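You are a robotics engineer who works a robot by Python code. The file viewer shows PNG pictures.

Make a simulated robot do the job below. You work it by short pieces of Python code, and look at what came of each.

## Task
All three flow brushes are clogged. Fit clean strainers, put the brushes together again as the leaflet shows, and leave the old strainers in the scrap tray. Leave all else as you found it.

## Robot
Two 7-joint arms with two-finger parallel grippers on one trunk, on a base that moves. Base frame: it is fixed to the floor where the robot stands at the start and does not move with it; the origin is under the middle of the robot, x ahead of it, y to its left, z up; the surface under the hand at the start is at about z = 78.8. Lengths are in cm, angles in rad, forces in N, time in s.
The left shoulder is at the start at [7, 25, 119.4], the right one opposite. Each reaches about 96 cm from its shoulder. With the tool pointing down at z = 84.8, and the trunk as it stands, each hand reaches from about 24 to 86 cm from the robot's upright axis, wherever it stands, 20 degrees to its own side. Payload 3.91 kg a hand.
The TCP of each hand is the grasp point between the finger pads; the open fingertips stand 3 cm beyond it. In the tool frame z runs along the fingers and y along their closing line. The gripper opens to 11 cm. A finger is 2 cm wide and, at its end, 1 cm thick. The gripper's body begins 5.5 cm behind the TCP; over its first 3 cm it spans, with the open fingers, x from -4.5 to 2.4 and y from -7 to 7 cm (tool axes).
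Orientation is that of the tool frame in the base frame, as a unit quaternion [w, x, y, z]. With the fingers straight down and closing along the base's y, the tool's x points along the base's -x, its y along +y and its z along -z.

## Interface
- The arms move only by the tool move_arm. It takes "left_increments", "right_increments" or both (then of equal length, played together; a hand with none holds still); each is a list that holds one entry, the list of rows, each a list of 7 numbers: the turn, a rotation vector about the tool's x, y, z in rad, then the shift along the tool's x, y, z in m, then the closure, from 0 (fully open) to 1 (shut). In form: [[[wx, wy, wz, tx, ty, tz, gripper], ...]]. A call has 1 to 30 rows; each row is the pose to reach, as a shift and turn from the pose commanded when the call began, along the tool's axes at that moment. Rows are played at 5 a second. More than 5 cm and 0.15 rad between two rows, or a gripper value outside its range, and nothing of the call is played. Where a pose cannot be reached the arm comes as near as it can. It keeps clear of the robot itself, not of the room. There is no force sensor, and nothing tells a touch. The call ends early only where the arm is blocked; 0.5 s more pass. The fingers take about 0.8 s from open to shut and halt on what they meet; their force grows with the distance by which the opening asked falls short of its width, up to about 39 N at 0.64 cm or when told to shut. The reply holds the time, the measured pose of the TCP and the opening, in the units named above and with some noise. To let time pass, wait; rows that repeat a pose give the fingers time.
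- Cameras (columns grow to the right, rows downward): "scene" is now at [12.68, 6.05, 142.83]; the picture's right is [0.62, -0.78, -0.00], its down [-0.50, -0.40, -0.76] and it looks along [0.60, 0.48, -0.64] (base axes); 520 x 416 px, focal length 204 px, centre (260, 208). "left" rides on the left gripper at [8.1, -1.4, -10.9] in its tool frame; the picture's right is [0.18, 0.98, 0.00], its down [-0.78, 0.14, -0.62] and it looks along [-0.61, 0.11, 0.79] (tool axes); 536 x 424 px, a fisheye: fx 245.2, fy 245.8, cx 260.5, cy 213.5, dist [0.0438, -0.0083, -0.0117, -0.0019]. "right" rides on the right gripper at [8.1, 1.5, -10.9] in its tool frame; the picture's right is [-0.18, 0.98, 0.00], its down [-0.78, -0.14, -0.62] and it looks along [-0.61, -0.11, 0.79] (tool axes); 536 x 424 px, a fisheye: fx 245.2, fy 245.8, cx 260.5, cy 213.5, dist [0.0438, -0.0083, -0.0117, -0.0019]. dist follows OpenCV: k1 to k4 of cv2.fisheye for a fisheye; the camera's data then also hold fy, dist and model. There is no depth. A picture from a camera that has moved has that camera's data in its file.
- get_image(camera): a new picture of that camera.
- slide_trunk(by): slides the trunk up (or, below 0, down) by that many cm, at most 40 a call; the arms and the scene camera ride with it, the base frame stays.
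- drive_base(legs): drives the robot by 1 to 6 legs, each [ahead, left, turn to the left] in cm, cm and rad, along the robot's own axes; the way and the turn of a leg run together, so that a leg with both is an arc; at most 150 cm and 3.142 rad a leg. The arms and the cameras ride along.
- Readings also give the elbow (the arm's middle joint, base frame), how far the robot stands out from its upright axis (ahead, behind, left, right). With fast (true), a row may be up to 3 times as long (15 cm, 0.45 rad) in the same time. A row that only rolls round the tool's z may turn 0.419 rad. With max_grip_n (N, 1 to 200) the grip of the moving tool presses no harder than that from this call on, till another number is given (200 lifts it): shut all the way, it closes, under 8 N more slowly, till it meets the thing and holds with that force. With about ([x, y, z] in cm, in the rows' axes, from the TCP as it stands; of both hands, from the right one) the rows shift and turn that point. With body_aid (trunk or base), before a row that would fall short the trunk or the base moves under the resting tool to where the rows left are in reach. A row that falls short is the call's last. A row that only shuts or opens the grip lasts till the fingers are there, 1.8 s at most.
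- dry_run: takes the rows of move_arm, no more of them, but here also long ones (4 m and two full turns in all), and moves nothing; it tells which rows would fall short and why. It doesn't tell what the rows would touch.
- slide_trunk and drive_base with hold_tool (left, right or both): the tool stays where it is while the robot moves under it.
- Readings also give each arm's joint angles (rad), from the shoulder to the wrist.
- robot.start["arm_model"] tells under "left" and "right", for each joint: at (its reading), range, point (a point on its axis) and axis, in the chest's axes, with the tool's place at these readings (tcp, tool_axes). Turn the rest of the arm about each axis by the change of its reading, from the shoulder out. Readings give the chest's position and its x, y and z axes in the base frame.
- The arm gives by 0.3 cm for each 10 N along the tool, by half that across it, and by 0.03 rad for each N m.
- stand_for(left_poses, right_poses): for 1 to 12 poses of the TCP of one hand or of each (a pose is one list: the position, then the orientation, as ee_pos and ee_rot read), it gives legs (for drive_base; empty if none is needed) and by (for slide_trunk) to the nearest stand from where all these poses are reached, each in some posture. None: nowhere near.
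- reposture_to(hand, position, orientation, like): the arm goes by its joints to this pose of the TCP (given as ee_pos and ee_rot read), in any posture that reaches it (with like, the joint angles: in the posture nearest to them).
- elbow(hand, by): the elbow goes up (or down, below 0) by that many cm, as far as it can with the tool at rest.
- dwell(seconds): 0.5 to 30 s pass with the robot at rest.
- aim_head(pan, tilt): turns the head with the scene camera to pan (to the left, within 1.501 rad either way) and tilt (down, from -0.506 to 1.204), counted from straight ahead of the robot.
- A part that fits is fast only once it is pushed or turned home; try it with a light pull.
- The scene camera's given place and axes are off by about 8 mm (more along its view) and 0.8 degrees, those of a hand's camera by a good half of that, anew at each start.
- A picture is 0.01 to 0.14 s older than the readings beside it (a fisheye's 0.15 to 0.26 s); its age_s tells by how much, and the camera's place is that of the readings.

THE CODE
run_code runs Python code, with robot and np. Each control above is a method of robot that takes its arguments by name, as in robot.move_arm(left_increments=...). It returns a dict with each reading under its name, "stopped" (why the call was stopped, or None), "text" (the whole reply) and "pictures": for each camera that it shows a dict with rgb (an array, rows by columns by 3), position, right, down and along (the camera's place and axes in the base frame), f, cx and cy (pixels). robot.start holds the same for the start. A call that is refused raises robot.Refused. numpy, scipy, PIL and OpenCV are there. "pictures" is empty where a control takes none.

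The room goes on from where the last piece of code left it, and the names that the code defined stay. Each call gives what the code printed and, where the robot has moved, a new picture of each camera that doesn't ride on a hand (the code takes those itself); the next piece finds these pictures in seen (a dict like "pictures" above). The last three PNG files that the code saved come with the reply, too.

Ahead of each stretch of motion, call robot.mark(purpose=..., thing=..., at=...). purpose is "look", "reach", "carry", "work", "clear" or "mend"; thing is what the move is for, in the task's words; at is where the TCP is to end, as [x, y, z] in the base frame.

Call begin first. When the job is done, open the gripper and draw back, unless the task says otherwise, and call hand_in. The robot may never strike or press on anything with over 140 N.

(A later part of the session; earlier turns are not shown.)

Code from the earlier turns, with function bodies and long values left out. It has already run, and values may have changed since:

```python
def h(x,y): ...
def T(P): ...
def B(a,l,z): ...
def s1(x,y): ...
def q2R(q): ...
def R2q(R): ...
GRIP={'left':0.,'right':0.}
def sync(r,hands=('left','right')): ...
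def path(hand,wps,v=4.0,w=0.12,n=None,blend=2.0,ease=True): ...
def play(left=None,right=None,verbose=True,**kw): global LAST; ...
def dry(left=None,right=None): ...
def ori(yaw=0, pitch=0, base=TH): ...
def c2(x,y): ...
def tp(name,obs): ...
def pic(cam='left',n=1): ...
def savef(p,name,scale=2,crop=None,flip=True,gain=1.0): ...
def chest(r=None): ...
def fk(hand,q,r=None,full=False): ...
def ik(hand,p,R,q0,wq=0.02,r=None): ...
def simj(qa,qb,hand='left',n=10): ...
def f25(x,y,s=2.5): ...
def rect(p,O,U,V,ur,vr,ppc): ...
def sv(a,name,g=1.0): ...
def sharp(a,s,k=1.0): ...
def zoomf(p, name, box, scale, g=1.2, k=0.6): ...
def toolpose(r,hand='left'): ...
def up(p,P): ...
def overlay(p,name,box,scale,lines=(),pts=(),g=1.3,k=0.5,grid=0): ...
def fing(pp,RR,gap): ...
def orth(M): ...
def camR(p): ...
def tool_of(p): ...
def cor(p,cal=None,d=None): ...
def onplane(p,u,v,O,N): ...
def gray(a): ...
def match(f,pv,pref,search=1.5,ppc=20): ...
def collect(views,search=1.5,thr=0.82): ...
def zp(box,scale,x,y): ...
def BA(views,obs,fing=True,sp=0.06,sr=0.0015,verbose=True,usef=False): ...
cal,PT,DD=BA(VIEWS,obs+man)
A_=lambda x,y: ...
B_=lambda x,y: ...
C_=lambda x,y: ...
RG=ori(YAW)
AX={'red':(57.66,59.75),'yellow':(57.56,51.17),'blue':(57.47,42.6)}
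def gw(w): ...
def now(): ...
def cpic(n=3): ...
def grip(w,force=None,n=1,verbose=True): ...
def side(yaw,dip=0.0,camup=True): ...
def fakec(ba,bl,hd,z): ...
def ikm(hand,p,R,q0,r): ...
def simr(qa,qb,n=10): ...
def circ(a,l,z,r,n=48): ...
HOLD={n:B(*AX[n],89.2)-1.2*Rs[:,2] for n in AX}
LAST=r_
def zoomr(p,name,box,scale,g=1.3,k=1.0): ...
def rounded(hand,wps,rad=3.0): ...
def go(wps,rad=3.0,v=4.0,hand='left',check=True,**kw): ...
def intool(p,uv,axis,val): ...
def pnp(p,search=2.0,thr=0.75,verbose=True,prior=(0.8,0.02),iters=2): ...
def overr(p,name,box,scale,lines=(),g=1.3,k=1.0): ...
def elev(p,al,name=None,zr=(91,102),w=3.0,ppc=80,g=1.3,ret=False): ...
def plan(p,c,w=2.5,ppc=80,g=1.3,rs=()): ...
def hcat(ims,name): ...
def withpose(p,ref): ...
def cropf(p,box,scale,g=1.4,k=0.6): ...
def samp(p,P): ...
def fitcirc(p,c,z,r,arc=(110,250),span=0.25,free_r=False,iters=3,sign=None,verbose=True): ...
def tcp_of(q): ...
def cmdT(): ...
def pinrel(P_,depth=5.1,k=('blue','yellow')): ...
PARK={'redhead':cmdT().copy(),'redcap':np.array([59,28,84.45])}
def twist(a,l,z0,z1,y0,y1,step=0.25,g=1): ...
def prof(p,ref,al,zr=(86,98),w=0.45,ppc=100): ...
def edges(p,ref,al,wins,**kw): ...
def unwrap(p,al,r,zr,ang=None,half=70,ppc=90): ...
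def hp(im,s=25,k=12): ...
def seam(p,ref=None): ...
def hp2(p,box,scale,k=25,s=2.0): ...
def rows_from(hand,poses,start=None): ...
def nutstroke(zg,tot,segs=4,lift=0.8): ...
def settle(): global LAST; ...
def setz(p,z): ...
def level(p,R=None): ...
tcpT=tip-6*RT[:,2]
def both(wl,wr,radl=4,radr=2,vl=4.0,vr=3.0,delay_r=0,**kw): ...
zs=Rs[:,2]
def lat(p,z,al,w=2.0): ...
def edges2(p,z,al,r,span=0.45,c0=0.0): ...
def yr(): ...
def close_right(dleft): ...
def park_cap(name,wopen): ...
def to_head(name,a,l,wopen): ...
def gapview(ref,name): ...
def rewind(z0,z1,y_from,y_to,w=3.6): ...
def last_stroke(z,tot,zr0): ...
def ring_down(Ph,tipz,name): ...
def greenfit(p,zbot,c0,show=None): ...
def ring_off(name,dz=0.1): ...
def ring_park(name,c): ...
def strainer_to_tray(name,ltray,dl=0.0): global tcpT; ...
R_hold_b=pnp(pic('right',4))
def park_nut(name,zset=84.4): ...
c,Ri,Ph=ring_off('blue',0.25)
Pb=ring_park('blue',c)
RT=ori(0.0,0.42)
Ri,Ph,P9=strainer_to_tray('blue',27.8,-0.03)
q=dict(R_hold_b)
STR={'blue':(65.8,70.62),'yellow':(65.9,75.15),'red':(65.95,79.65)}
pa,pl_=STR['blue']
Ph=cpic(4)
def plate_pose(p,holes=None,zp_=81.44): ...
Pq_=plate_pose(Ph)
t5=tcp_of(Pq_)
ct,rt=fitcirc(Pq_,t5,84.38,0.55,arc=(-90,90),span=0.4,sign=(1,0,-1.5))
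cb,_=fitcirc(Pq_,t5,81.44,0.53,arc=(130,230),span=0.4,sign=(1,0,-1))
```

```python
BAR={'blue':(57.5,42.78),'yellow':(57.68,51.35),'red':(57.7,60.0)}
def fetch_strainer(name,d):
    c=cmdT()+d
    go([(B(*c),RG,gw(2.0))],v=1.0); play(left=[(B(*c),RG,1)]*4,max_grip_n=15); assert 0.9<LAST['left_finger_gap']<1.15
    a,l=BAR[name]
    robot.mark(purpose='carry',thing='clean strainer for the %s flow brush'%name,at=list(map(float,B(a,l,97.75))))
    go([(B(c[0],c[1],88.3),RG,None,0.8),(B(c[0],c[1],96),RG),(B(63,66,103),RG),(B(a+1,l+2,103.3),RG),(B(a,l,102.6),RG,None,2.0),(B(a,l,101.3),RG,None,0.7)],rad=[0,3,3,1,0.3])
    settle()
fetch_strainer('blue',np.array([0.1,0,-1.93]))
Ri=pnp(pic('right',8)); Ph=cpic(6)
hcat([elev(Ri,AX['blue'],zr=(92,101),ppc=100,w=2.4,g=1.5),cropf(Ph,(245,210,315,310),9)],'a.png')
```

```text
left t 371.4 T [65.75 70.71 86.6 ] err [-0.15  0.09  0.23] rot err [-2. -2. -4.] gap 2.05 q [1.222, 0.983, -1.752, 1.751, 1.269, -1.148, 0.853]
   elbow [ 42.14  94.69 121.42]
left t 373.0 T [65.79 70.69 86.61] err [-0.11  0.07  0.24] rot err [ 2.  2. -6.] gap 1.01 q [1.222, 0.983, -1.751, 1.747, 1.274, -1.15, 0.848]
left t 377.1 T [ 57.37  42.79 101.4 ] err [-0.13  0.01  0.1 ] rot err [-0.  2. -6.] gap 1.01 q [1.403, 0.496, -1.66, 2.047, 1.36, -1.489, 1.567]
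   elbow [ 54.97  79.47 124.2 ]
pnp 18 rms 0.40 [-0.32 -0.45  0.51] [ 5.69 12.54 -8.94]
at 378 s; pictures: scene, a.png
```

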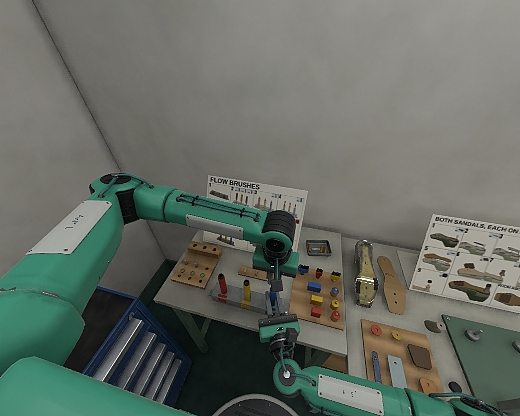

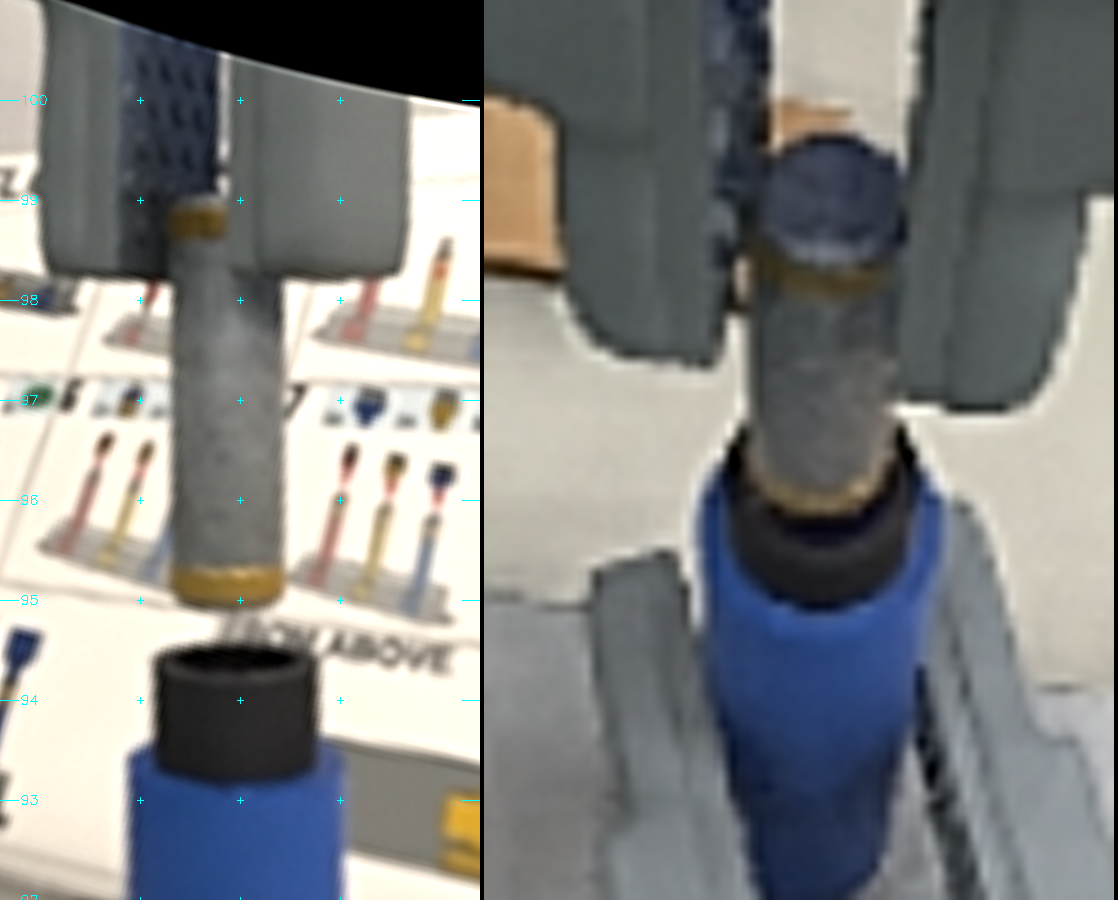

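```python
import inspect
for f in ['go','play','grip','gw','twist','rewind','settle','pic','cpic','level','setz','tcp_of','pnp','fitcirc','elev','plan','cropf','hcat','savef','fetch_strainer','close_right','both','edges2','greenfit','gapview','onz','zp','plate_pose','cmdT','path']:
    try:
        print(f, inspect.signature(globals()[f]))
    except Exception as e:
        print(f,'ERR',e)
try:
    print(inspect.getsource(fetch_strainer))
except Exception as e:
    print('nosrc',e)
print(cmdT()); print(GRIP); print(HOLD); print(zs); print(PARK); print(STR)
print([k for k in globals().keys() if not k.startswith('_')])
```

```text
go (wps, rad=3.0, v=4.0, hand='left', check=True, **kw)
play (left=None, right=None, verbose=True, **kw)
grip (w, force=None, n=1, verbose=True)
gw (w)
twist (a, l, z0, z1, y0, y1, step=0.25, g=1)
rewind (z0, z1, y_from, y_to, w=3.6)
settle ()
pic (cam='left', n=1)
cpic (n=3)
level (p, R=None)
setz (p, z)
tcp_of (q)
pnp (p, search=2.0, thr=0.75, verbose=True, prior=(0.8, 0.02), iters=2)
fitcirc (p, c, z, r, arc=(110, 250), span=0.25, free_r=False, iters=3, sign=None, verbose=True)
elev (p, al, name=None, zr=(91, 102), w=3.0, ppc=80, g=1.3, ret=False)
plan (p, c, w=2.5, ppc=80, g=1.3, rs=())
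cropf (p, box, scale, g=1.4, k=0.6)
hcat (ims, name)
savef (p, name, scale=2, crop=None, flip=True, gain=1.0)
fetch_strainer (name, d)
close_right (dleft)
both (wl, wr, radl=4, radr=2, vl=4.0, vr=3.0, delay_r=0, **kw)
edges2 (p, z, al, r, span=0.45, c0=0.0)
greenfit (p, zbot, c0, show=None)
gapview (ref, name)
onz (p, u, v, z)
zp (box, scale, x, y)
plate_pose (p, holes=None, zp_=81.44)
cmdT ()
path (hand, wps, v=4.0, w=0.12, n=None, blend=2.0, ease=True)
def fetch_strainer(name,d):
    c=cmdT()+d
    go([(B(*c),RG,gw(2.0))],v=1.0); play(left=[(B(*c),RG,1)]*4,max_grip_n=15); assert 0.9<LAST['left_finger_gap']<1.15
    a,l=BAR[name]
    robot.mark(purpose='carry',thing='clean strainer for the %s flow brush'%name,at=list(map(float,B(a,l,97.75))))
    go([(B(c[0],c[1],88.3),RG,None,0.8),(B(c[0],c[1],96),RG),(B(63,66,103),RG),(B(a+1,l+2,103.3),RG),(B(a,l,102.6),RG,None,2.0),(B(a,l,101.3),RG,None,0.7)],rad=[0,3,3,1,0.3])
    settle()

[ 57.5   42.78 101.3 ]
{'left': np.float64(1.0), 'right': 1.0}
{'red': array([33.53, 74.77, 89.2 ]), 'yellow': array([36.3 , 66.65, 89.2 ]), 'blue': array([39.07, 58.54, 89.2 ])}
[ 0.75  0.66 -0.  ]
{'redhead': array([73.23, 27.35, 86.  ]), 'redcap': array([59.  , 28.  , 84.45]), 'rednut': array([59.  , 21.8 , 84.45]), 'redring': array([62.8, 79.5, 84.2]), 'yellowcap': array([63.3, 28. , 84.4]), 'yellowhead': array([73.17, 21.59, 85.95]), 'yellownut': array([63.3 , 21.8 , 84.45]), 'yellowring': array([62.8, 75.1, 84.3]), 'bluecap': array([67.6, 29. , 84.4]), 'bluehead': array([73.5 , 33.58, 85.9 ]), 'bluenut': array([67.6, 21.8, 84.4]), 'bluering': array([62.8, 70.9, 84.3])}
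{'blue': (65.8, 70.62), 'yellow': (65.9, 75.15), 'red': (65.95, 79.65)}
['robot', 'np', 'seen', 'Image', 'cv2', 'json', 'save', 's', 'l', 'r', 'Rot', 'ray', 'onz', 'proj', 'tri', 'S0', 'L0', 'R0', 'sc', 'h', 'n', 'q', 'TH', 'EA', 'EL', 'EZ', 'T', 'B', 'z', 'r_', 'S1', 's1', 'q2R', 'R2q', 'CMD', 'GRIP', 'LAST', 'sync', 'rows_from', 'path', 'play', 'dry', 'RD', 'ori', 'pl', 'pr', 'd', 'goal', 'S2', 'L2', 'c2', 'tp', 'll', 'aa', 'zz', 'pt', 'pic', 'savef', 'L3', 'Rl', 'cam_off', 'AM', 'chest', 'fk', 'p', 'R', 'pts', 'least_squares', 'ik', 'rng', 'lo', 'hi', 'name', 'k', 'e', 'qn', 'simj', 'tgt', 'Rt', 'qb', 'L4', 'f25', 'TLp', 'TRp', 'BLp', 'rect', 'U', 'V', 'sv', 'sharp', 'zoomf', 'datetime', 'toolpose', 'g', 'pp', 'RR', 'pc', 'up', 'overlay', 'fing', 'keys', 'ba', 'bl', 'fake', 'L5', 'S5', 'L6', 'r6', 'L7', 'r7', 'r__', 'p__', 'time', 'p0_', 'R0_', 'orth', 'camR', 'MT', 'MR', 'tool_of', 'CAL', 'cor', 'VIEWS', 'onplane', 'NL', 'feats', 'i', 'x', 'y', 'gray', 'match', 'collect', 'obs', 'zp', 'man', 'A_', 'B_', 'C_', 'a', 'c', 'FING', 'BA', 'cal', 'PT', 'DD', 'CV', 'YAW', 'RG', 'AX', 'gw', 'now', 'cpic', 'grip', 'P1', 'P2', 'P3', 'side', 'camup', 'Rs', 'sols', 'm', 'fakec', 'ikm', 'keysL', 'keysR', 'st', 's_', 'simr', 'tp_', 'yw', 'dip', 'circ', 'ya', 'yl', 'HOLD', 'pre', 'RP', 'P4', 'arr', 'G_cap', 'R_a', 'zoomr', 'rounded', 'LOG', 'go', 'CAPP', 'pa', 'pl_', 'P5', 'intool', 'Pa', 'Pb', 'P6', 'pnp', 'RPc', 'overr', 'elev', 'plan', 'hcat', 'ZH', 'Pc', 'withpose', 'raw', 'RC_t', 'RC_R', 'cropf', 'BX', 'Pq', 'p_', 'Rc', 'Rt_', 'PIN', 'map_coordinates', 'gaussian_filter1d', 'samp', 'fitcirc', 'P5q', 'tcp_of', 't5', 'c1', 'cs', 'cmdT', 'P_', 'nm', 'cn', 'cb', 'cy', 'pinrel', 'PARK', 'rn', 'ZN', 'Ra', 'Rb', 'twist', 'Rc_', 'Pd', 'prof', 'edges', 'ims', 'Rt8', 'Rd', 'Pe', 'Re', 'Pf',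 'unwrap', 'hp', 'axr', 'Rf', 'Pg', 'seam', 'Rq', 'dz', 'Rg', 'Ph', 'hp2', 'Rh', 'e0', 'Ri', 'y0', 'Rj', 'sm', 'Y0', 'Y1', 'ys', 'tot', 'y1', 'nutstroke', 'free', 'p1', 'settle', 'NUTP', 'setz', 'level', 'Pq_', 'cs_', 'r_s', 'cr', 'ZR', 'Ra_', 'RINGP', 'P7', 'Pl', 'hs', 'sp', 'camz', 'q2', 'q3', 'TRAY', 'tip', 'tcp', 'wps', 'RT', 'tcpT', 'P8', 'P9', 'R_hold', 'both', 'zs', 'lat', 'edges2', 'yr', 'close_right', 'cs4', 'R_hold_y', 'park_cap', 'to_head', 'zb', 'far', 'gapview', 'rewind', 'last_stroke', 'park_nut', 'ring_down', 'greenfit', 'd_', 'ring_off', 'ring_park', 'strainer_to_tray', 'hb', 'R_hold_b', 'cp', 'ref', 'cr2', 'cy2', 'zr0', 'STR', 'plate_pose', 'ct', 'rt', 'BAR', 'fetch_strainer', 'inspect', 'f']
at 378 s; pictures: none, as the robot has not moved
```

```python
Ri=pnp(pic('right',4)); Ph=cpic(4)
hcat([elev(Ri,AX['blue'],zr=(92,100),ppc=100,w=2.6,g=1.6),cropf(Ph,(230,190,330,310),7)],'a.png')
savef(Ph,'b.png',2)
savef(Ri,'c.png',2,flip=False)
```

```text
pnp 18 rms 0.39 [-0.32 -0.45  0.51] [ 5.74 12.46 -8.92]
at 378 s; pictures: a.png, b.png, c.png
```

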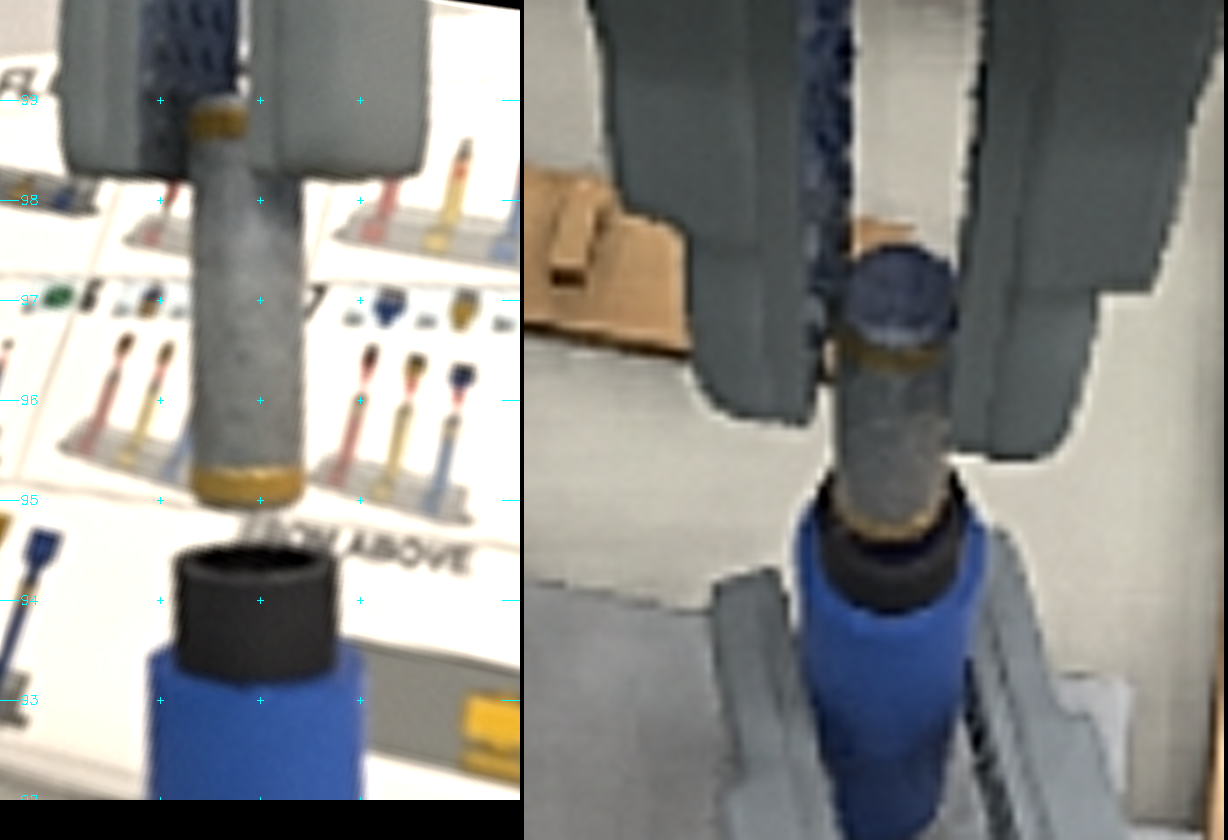

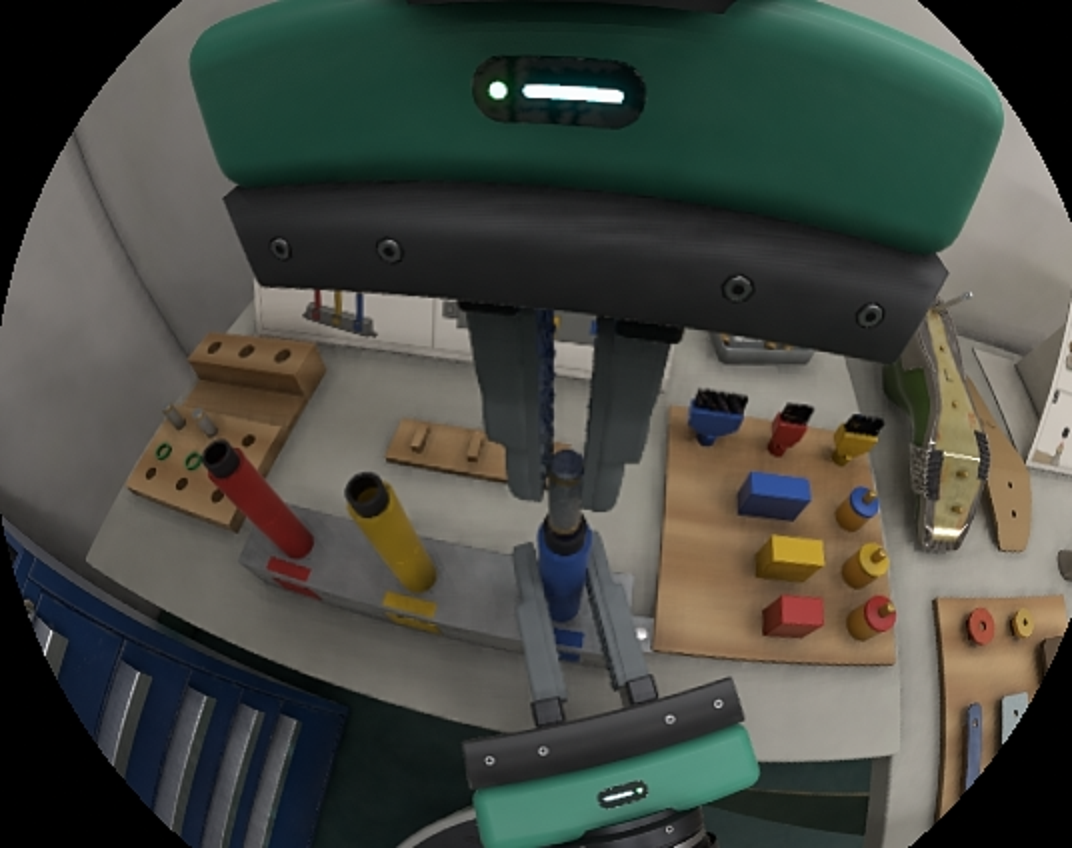

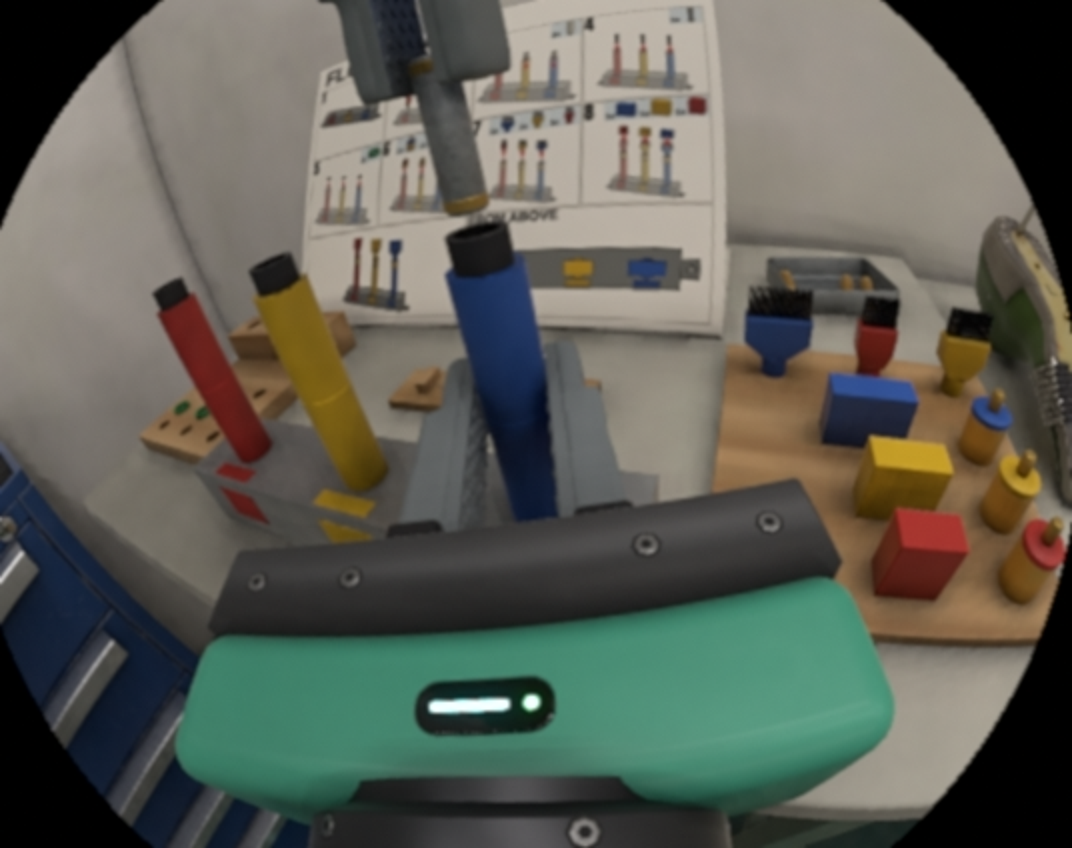

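```python
def offs(Ri,name,z1,r1,z2,r2):
    e1=edges2(Ri,z1,AX[name],r1,0.35); e2=edges2(Ri,z2,AX[name],r2,0.35); return e1,e2,e1.mean()-e2.mean()
print(offs(Ri,'blue',95.5,0.55,93.9,0.81))
n_=B(*AX['blue'],0)-Ri['position']; n_[2]=0; n_/=np.linalg.norm(n_); print('view',T(n_))
Pq_=setz(level(Ph),101.3); t5=tcp_of(Pq_); print(t5)
c_s,_=fitcirc(Pq_,t5,95.0,0.55,arc=[(110,250)],span=0.25,sign=(-1,-1,0))
c_b,_=fitcirc(Pq_,t5,94.4,0.81,arc=[(70,110),(250,290)],span=0.3)
c_b2,_=fitcirc(Pq_,t5,93.4,0.81,arc=[(110,250)],span=0.3,sign=(0,0.3,1))
c_t,_=fitcirc(Pq_,t5,99.05,0.55,arc=[(-50,50),(130,230)],span=0.3)
hcat([plan(Pq_,(*c_s,95.0),1.6,140,1.8,(0.55,)),plan(Pq_,(*c_b2,93.4),1.6,140,1.8,(0.81,1.07)),plan(Pq_,(*c_t,99.05),1.6,140,1.8,(0.55,))],'a.png')
```

```text
(array([-0.72,  0.44]), array([-0.87,  0.79]), np.float64(-0.09853646083742904))
view [0.87 0.49 0.  ]
[ 57.5   42.78 101.3 ]
circle [57.57 42.76] z 95.00 r 0.550 rms 0.014
circle [57.38 42.84] z 94.40 r 0.810 rms 0.020
circle [57.64 42.72] z 93.40 r 0.810 rms 0.005
circle [57.53 42.78] z 99.05 r 0.550 rms 0.016
at 378 s; pictures: a.png
```

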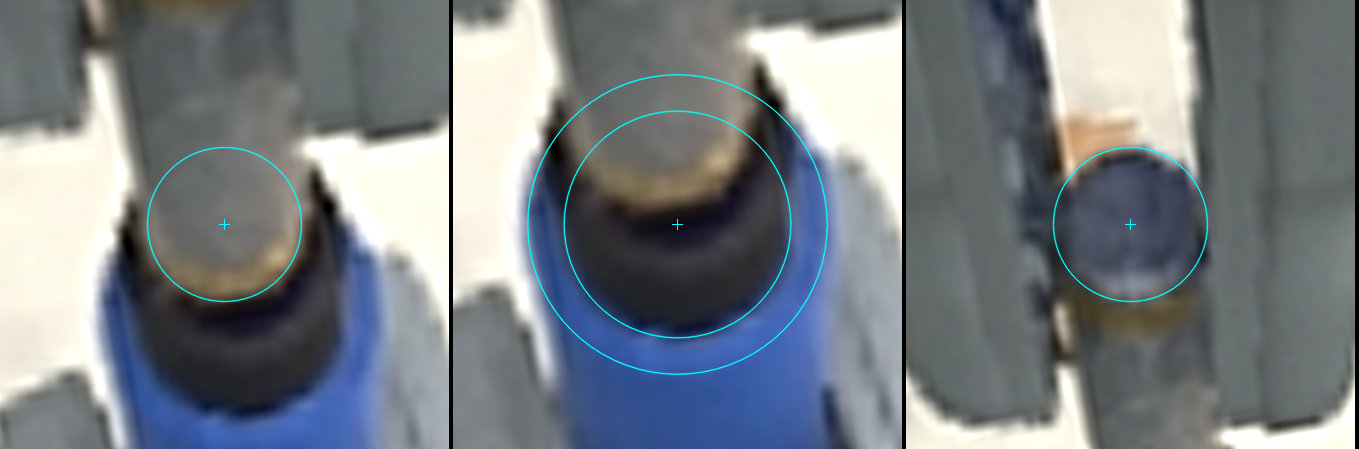

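```python
robot.mark(purpose='carry',thing='clean strainer for the blue flow brush',at=list(map(float,B(57.58,42.72,97.95))))
c=cmdT()+np.array([0.08,-0.06,0])
go([(B(c[0],c[1],101.1),RG,None,0.2),(B(c[0],c[1],99.9),RG,None,0.4)],rad=0)
Ri=pnp(pic('right',4)); Ph=cpic(3)
hcat([elev(Ri,AX['blue'],zr=(92,100),ppc=100,w=2.6,g=1.6),cropf(Ph,(230,190,330,310),7)],'a.png')
```

```text
left t 379.0 T [57.44 42.59 99.95] err [-0.14 -0.13  0.05] rot err [-0.  2. -6.] gap 1.01 q [1.382, 0.49, -1.674, 2.032, 1.335, -1.477, 1.564]
   elbow [ 55.03  79.48 123.14]
pnp 14 rms 0.33 [-0.32 -0.46  0.51] [ 5.6  12.51 -8.88]
at 379 s; pictures: scene, a.png
```

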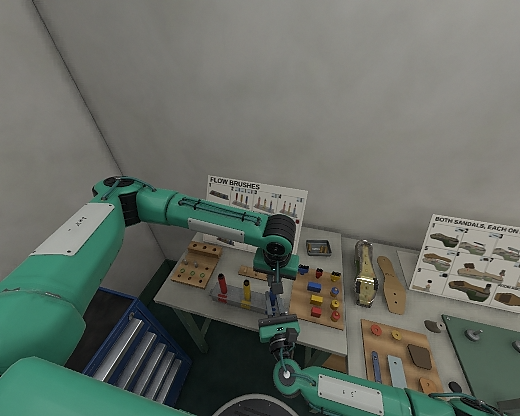

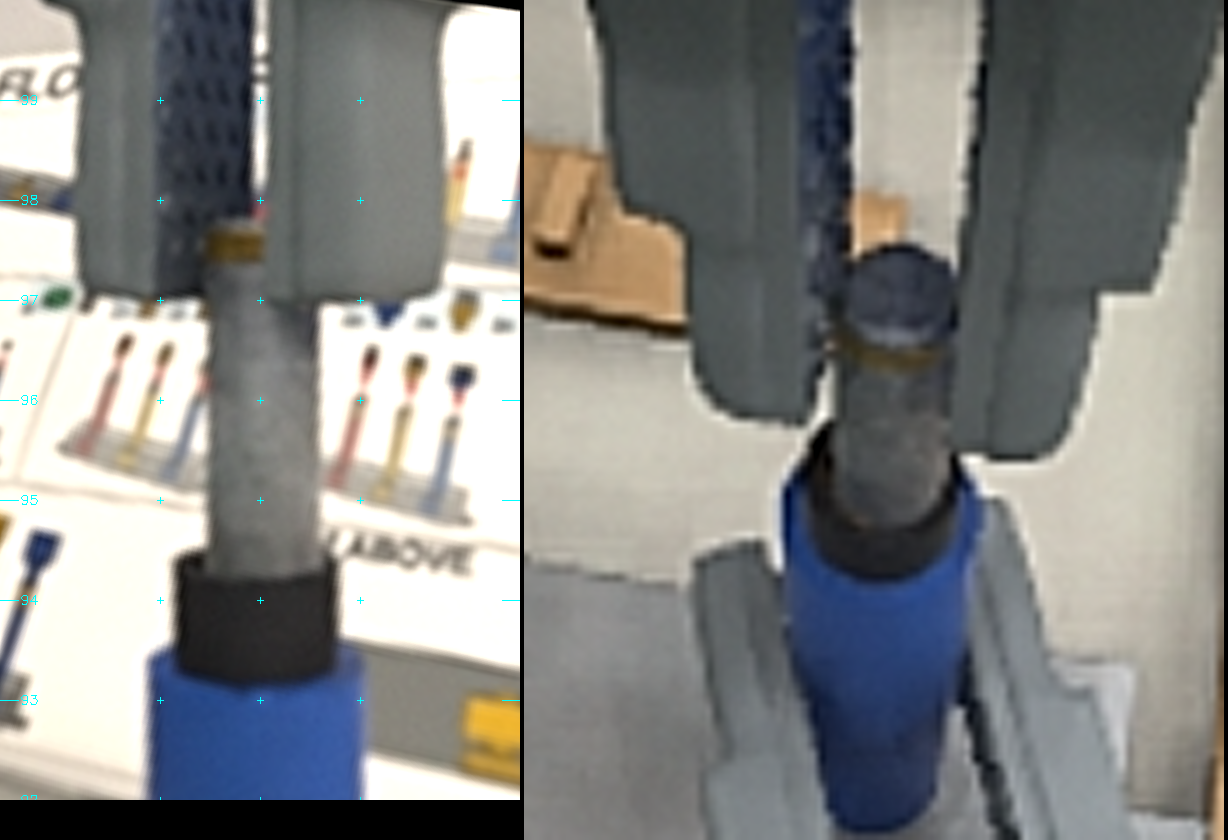

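```python
c=cmdT()+np.array([-0.02,0.03,0])
go([(B(c[0],c[1],97.75),RG,None,0.7)],rad=0); settle()
Ri=pnp(pic('right',4)); Ph=cpic(3)
hcat([elev(Ri,AX['blue'],zr=(92,100),ppc=100,w=2.6,g=1.6),cropf(Ph,(230,190,330,310),7)],'a.png')
```

```text
left t 380.4 T [57.57 42.6  97.94] err [ 0.01 -0.15  0.19] rot err [-0.  2. -6.] gap 1.01 q [1.351, 0.489, -1.693, 2.016, 1.295, -1.456, 1.557]
   elbow [ 55.03  79.22 121.94]
pnp 10 rms 0.34 [-0.26 -0.55  0.48] [ 6.31 11.63 -6.03]
at 381 s; pictures: scene, a.png
```

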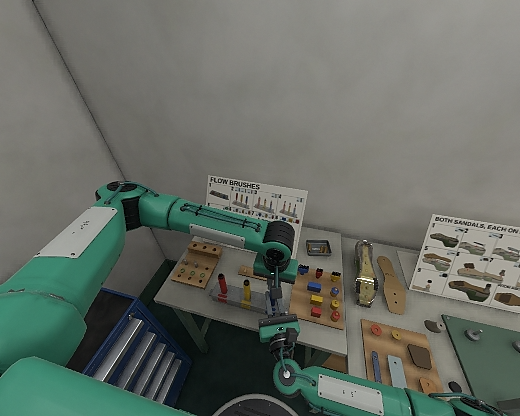

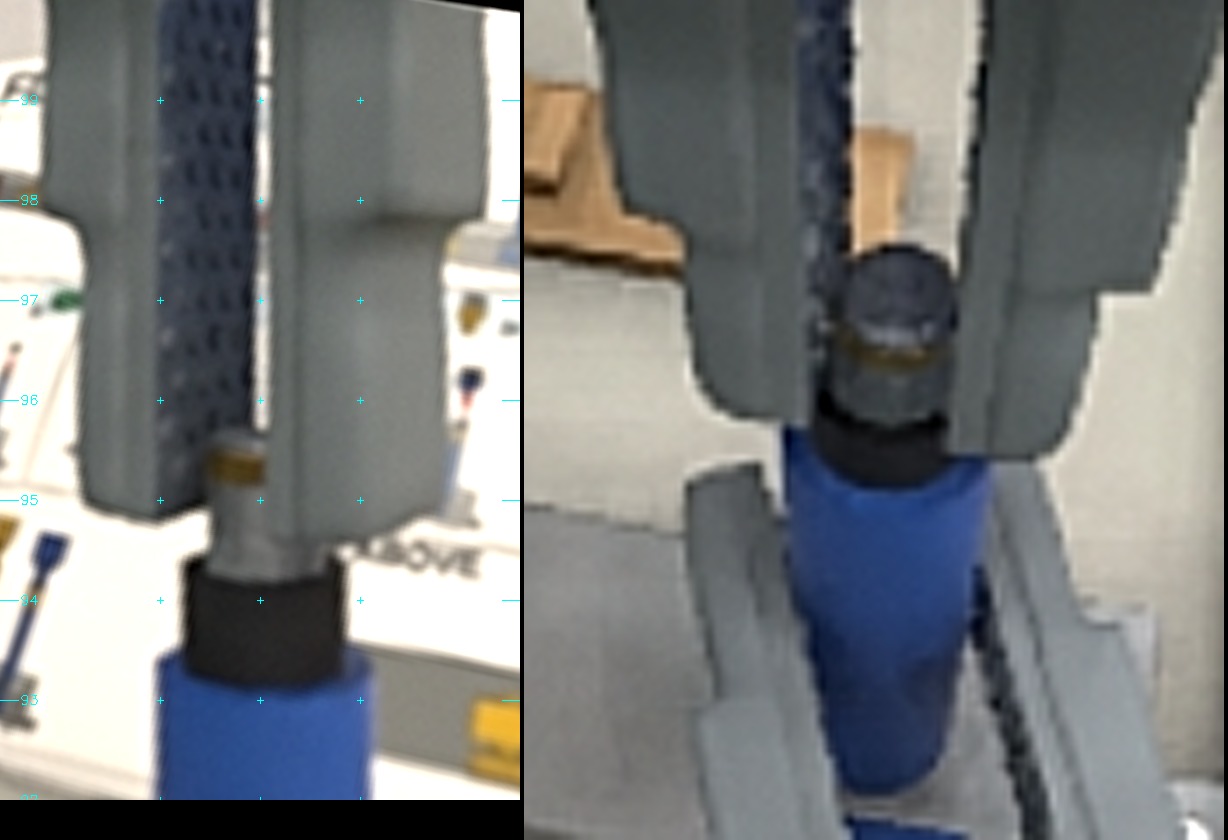

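```python
robot.mark(purpose='clear',thing='clean strainer in the blue flow brush',at=list(map(float,B(*cmdT()[:2],101))))
grip(2.3); c=cmdT(); SEAT={'blue':c.copy()}
sa,sl=STR['yellow']
robot.mark(purpose='reach',thing='clean strainer for the yellow flow brush',at=list(map(float,B(sa+0.1,sl,86.4))))
go([(B(c[0],c[1],100.3),RG,None,1.5),(B(c[0]+1,c[1]+2,102),RG),(B(63,66,101),RG),(B(sa,sl,94),RG),(B(sa,sl,89.5),RG,None,3.0),(B(sa,sl,88.3),RG,None,1.0)],rad=[1,2,4,3,0]); settle()
Ri=pnp(pic('right',4)); Ph=cpic(4)
q=plate_pose(Ph); t5=tcp_of(q); print('tcp',t5)
ct,_=fitcirc(q,STR['yellow'],84.38,0.55,arc=[(-70,70)],span=0.35); print(ct-t5[:2])
hcat([elev(Ri,AX['blue'],zr=(92,98),ppc=100,w=2.0,g=1.6),cropf(Ph,(220,180,340,300),5),plan(q,(*ct,84.38),1.6,140,1.8,(0.55,))],'a.png')
```

```text
left t 381.5 T [57.57 42.61 97.64] err [ 0.01 -0.14 -0.11] rot err [-1.  4. -6.] gap 2.34 q [1.349, 0.487, -1.695, 2.014, 1.295, -1.454, 1.557]
left t 385.4 T [65.75 75.11 88.26] err [-0.15 -0.04 -0.04] rot err [-1.  4. -6.] gap 2.34 q [1.241, 1.072, -1.733, 1.747, 1.319, -1.161, 0.742]
   elbow [ 39.36  96.65 122.7 ]
pnp 27 rms 0.29 [-0.34 -0.6   0.5 ] [ 6.86 10.82 -7.41]
tcp [65.61 75.25 88.25]
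circle [65.62 75.13] z 84.38 r 0.550 rms 0.011
[ 0.01 -0.12]
at 386 s; pictures: scene, a.png
```

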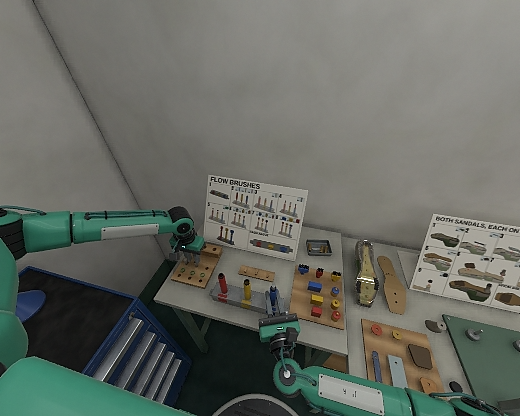

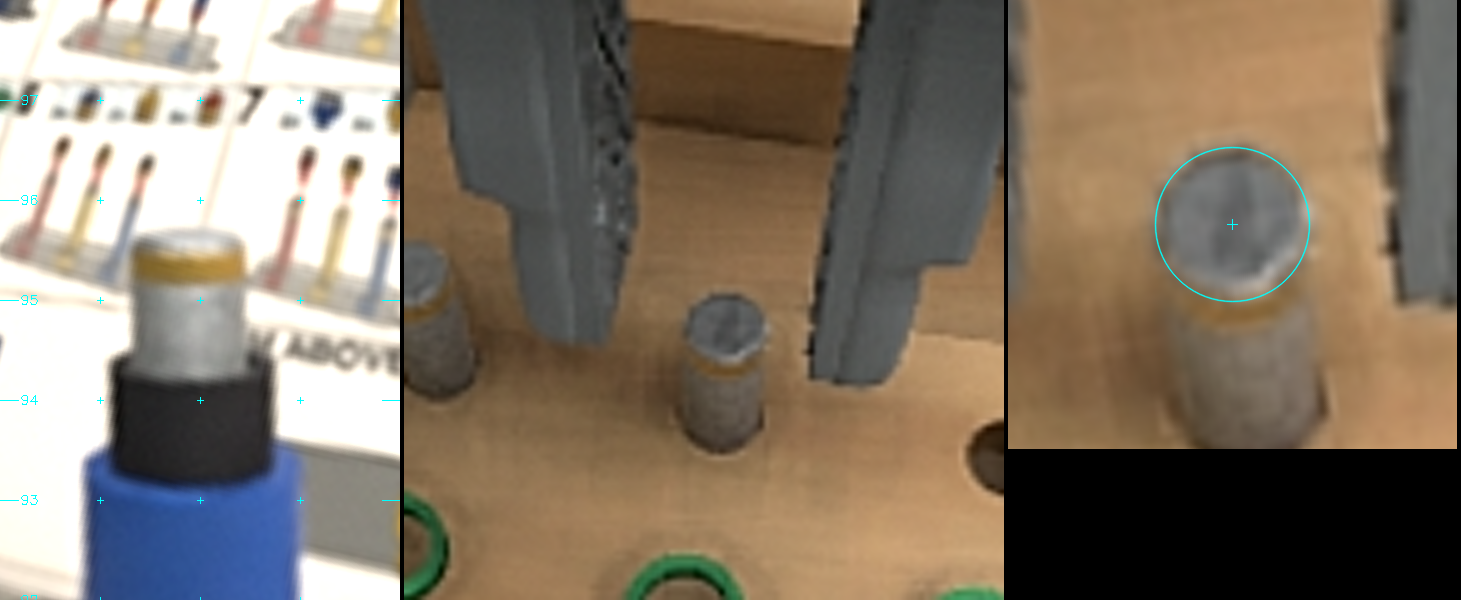

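```python
fetch_strainer('yellow',np.array([0.02,-0.09,-1.9]))
def str_look(name):
    Ri=pnp(pic('right',4)); Ph=cpic(4)
    n_=B(*AX[name],0)-Ri['position']; n_[2]=0; n_/=np.linalg.norm(n_); nv=T(n_)[:2]; u=np.array([nv[1],-nv[0]])
    e2=edges2(Ri,93.9,AX[name],0.81,0.45); e1=edges2(Ri,95.6,AX[name],0.55,0.4,c0=e2.mean()); print('right cam',e1,e2,'bore - part along',u,'%.3f'%(e2.mean()-e1.mean()))
    Pq_=level(Ph); t5=tcp_of(Pq_)
    c_s,_=fitcirc(Pq_,t5,cmdT()[2]-6.3,0.55,arc=[(110,250)],span=0.25,sign=(-1,-1,0))
    c_b2,_=fitcirc(Pq_,t5,93.4,0.81,arc=[(110,250)],span=0.4,sign=(1,1,1))
    print('left cam bore - part',c_b2-c_s,'along u %.3f'%((c_b2-c_s)@u))
    hcat([elev(Ri,AX[name],zr=(92,100),ppc=70,w=2.2,g=1.6),plan(Pq_,(*c_s,cmdT()[2]-6.3),1.6,140,1.8,(0.55,)),plan(Pq_,(*c_b2,93.4),1.6,140,1.8,(0.81,1.07))],'a.png')
    return Ri,Ph
Ri,Ph=str_look('yellow')
```

```text
left t 387.3 T [65.77 75.01 86.49] err [-0.15 -0.05  0.09] rot err [ 0. -2. -2.] gap 2.24 q [1.23, 1.051, -1.765, 1.721, 1.304, -1.115, 0.75]
   elbow [ 40.18  96.06 122.23]
left t 388.9 T [65.73 74.99 86.5 ] err [-0.19 -0.07  0.1 ] rot err [-2. -0. -4.] gap 1.02 q [1.229, 1.051, -1.765, 1.721, 1.306, -1.121, 0.75]
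left t 392.2 T [ 57.73  51.12 101.61] err [ 0.05 -0.23  0.31] rot err [-2.  2. -4.] gap 1.02 q [1.428, 0.723, -1.67, 2.14, 1.375, -1.468, 1.435]
   elbow [ 50.66  87.36 124.8 ]
pnp 27 rms 0.26 [-0.34 -0.59  0.49] [ 6.92 10.77 -7.63]
right cam [-0.41  0.72] [-0.85  0.8 ] bore - part along [ 0.8 -0.6] -0.174
circle [57.85 51.39] z 95.00 r 0.550 rms 0.007
circle [57.42 51.29] z 93.40 r 0.810 rms 0.009
left cam bore - part [-0.43 -0.1 ] along u -0.282
at 393 s; pictures: scene, a.png
```

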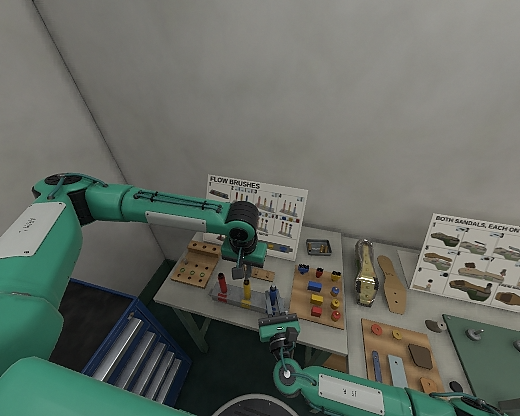

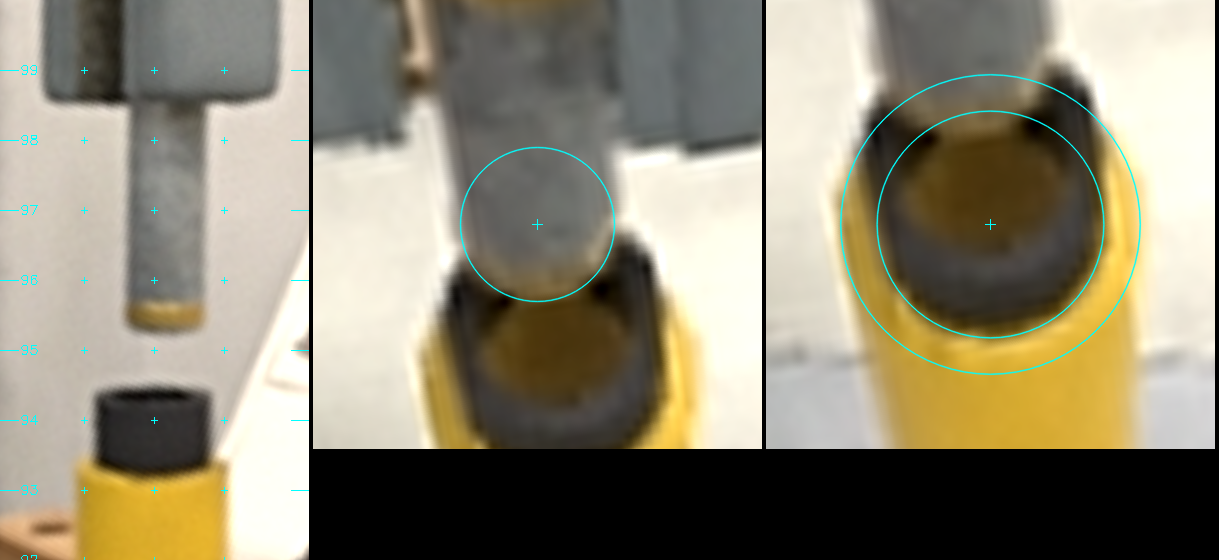

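```python
def str_look(name,ztcp=None,dzb=6.3,zl=None):
    Ri=pnp(pic('right',4)); Ph=cpic(4)
    ztcp=ztcp or cmdT()[2]+0.25
    n_=B(*AX[name],0)-Ri['position']; n_[2]=0; n_/=np.linalg.norm(n_); nv=T(n_)[:2]; u=np.array([nv[1],-nv[0]])
    e2=edges2(Ri,93.9,AX[name],0.81,0.45); e1=edges2(Ri,ztcp-dzb+0.6,AX[name],0.55,0.4,c0=e2.mean()); print('right cam',e1,e2,'bore - part along',u,'%.3f'%(e2.mean()-e1.mean()))
    Pq_=setz(level(Ph),ztcp); t5=tcp_of(Pq_)
    c_s,_=fitcirc(Pq_,t5,ztcp-dzb,0.55,arc=[(110,250)],span=0.25,sign=(-1,-1,0))
    c_b2,_=fitcirc(Pq_,t5,93.4,0.81,arc=[(110,250)],span=0.4,sign=(1,1,1))
    print('left cam bore - part',c_b2-c_s,'along u %.3f'%((c_b2-c_s)@u))
    hcat([elev(Ri,AX[name],zr=(92,100),ppc=70,w=2.2,g=1.6),plan(Pq_,(*c_s,ztcp-dzb),1.6,140,1.8,(0.55,)),plan(Pq_,(*c_b2,93.4),1.6,140,1.8,(0.81,1.07))],'a.png')
    return Ri,Ph
c=cmdT()+np.array([-0.27,-0.09,-0.55])
go([(B(*c),RG,None,0.3)],rad=0); settle()
Ri,Ph=str_look('yellow')
```

```text
left t 393.8 T [ 57.52  51.16 100.95] err [ 0.11 -0.1   0.2 ] rot err [-2. -0. -4.] gap 1.02 q [1.415, 0.723, -1.677, 2.143, 1.358, -1.461, 1.442]
   elbow [ 50.85  87.41 124.57]
pnp 27 rms 0.28 [-0.32 -0.6   0.49] [ 6.94 11.01 -7.37]
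right cam [-0.63  0.49] [-0.84  0.81] bore - part along [ 0.8 -0.6] 0.056
circle [57.57 51.33] z 94.70 r 0.550 rms 0.012
circle [57.6  51.25] z 93.40 r 0.810 rms 0.007
left cam bore - part [ 0.03 -0.08] along u 0.079
at 394 s; pictures: scene, a.png
```

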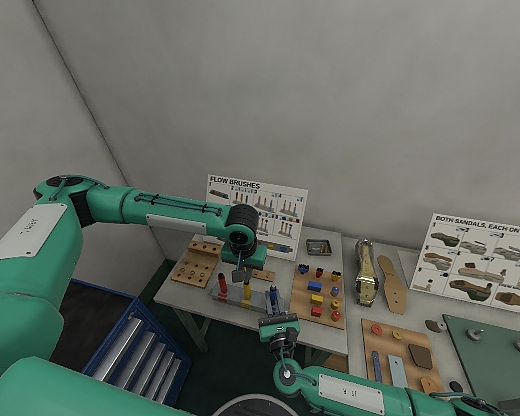

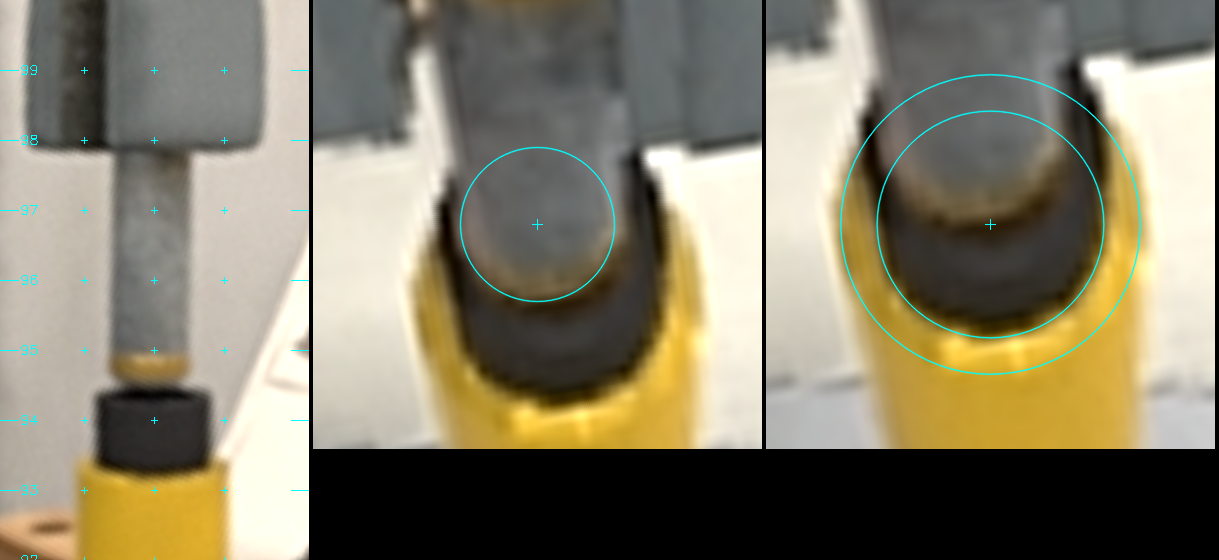

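```python
c=cmdT()+np.array([0.0,-0.05,0])
go([(B(c[0],c[1],100.0),RG,None,0.3),(B(c[0],c[1],97.75),RG,None,0.7)],rad=0); settle()
Ri=pnp(pic('right',4)); Ph=cpic(3)
hcat([elev(Ri,AX['yellow'],zr=(92,100),ppc=90,w=2.6,g=1.6),cropf(Ph,(230,190,330,310),6)],'a.png')
```

```text
left t 396.2 T [57.34 51.17 97.95] err [-0.07 -0.04  0.2 ] rot err [-2. -0. -4.] gap 1.02 q [1.365, 0.714, -1.705, 2.121, 1.293, -1.428, 1.438]
   elbow [ 50.62  87.06 123.06]
pnp 26 rms 0.27 [-0.36 -0.55  0.48] [ 7.01 10.72 -8.69]
at 397 s; pictures: scene, a.png
```

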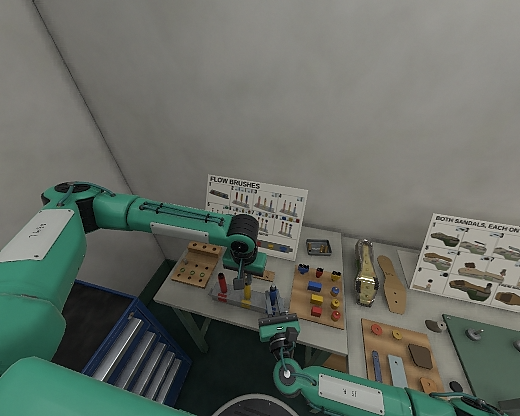

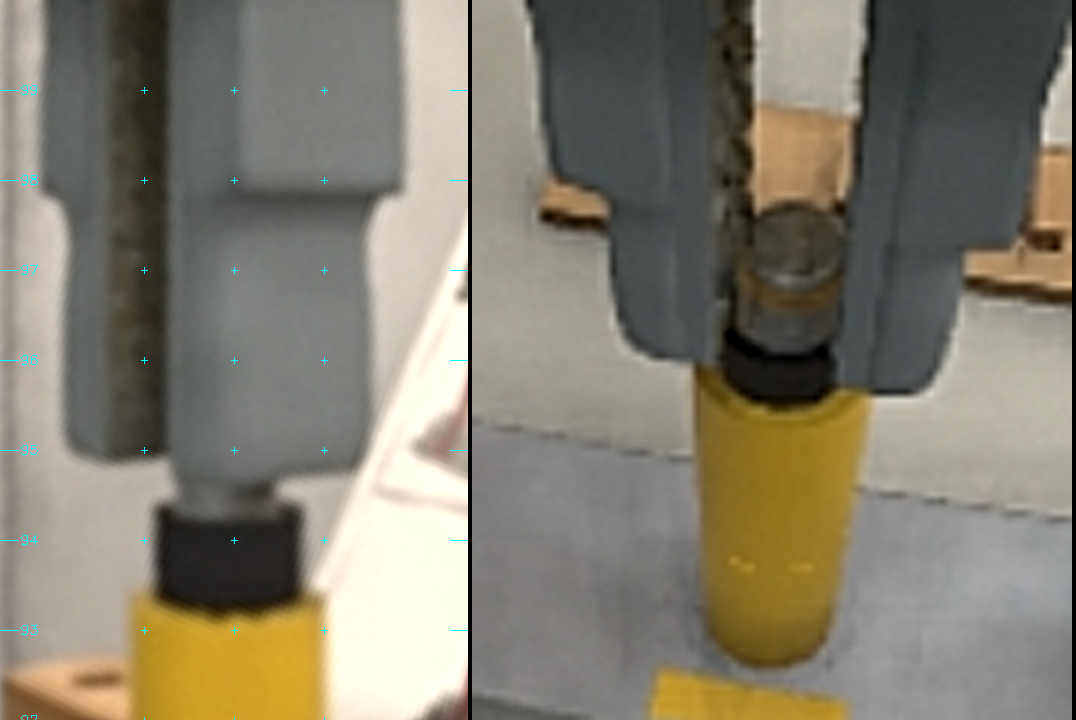

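```python
robot.mark(purpose='clear',thing='clean strainer in the yellow flow brush',at=list(map(float,B(*cmdT()[:2],101))))
grip(2.3); c=cmdT(); SEAT['yellow']=c.copy()
sa,sl=STR['red']
robot.mark(purpose='reach',thing='clean strainer for the red flow brush',at=list(map(float,B(sa,sl,86.4))))
go([(B(c[0],c[1],100.3),RG,None,1.5),(B(c[0]+1,c[1]+2,102),RG),(B(63.5,70,100.5),RG),(B(sa,sl,94),RG),(B(sa,sl,89.5),RG,None,3.0),(B(sa,sl,88.3),RG,None,1.0)],rad=[1,2,4,3,0]); settle()
Ri=pnp(pic('right',4)); Ph=cpic(4)
q=plate_pose(Ph); t5=tcp_of(q); print('tcp',t5)
ct,_=fitcirc(q,STR['red'],84.38,0.55,arc=[(-70,70)],span=0.35); print(ct-t5[:2])
hcat([elev(Ri,AX['yellow'],zr=(92,98),ppc=100,w=2.0,g=1.6),cropf(Ph,(220,180,340,300),5),plan(q,(*ct,84.38),1.6,140,1.8,(0.55,))],'a.png')
```

```text
left t 397.3 T [57.37 51.08 97.67] err [-0.04 -0.13 -0.08] rot err [-2. -0. -4.] gap 2.27 q [1.363, 0.714, -1.707, 2.121, 1.29, -1.424, 1.438]
left t 400.4 T [65.85 79.73 88.53] err [-0.1   0.08  0.23] rot err [-2. -0. -4.] gap 2.27 q [1.264, 1.131, -1.759, 1.703, 1.361, -1.129, 0.634]
   elbow [ 37.77  97.95 124.04]
pnp 27 rms 0.28 [-0.35 -0.6   0.51] [ 6.72 11.11 -7.63]
tcp [65.69 79.74 88.37]
circle [65.69 79.65] z 84.38 r 0.550 rms 0.014
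[ 0.   -0.09]
at 401 s; pictures: scene, a.png
```

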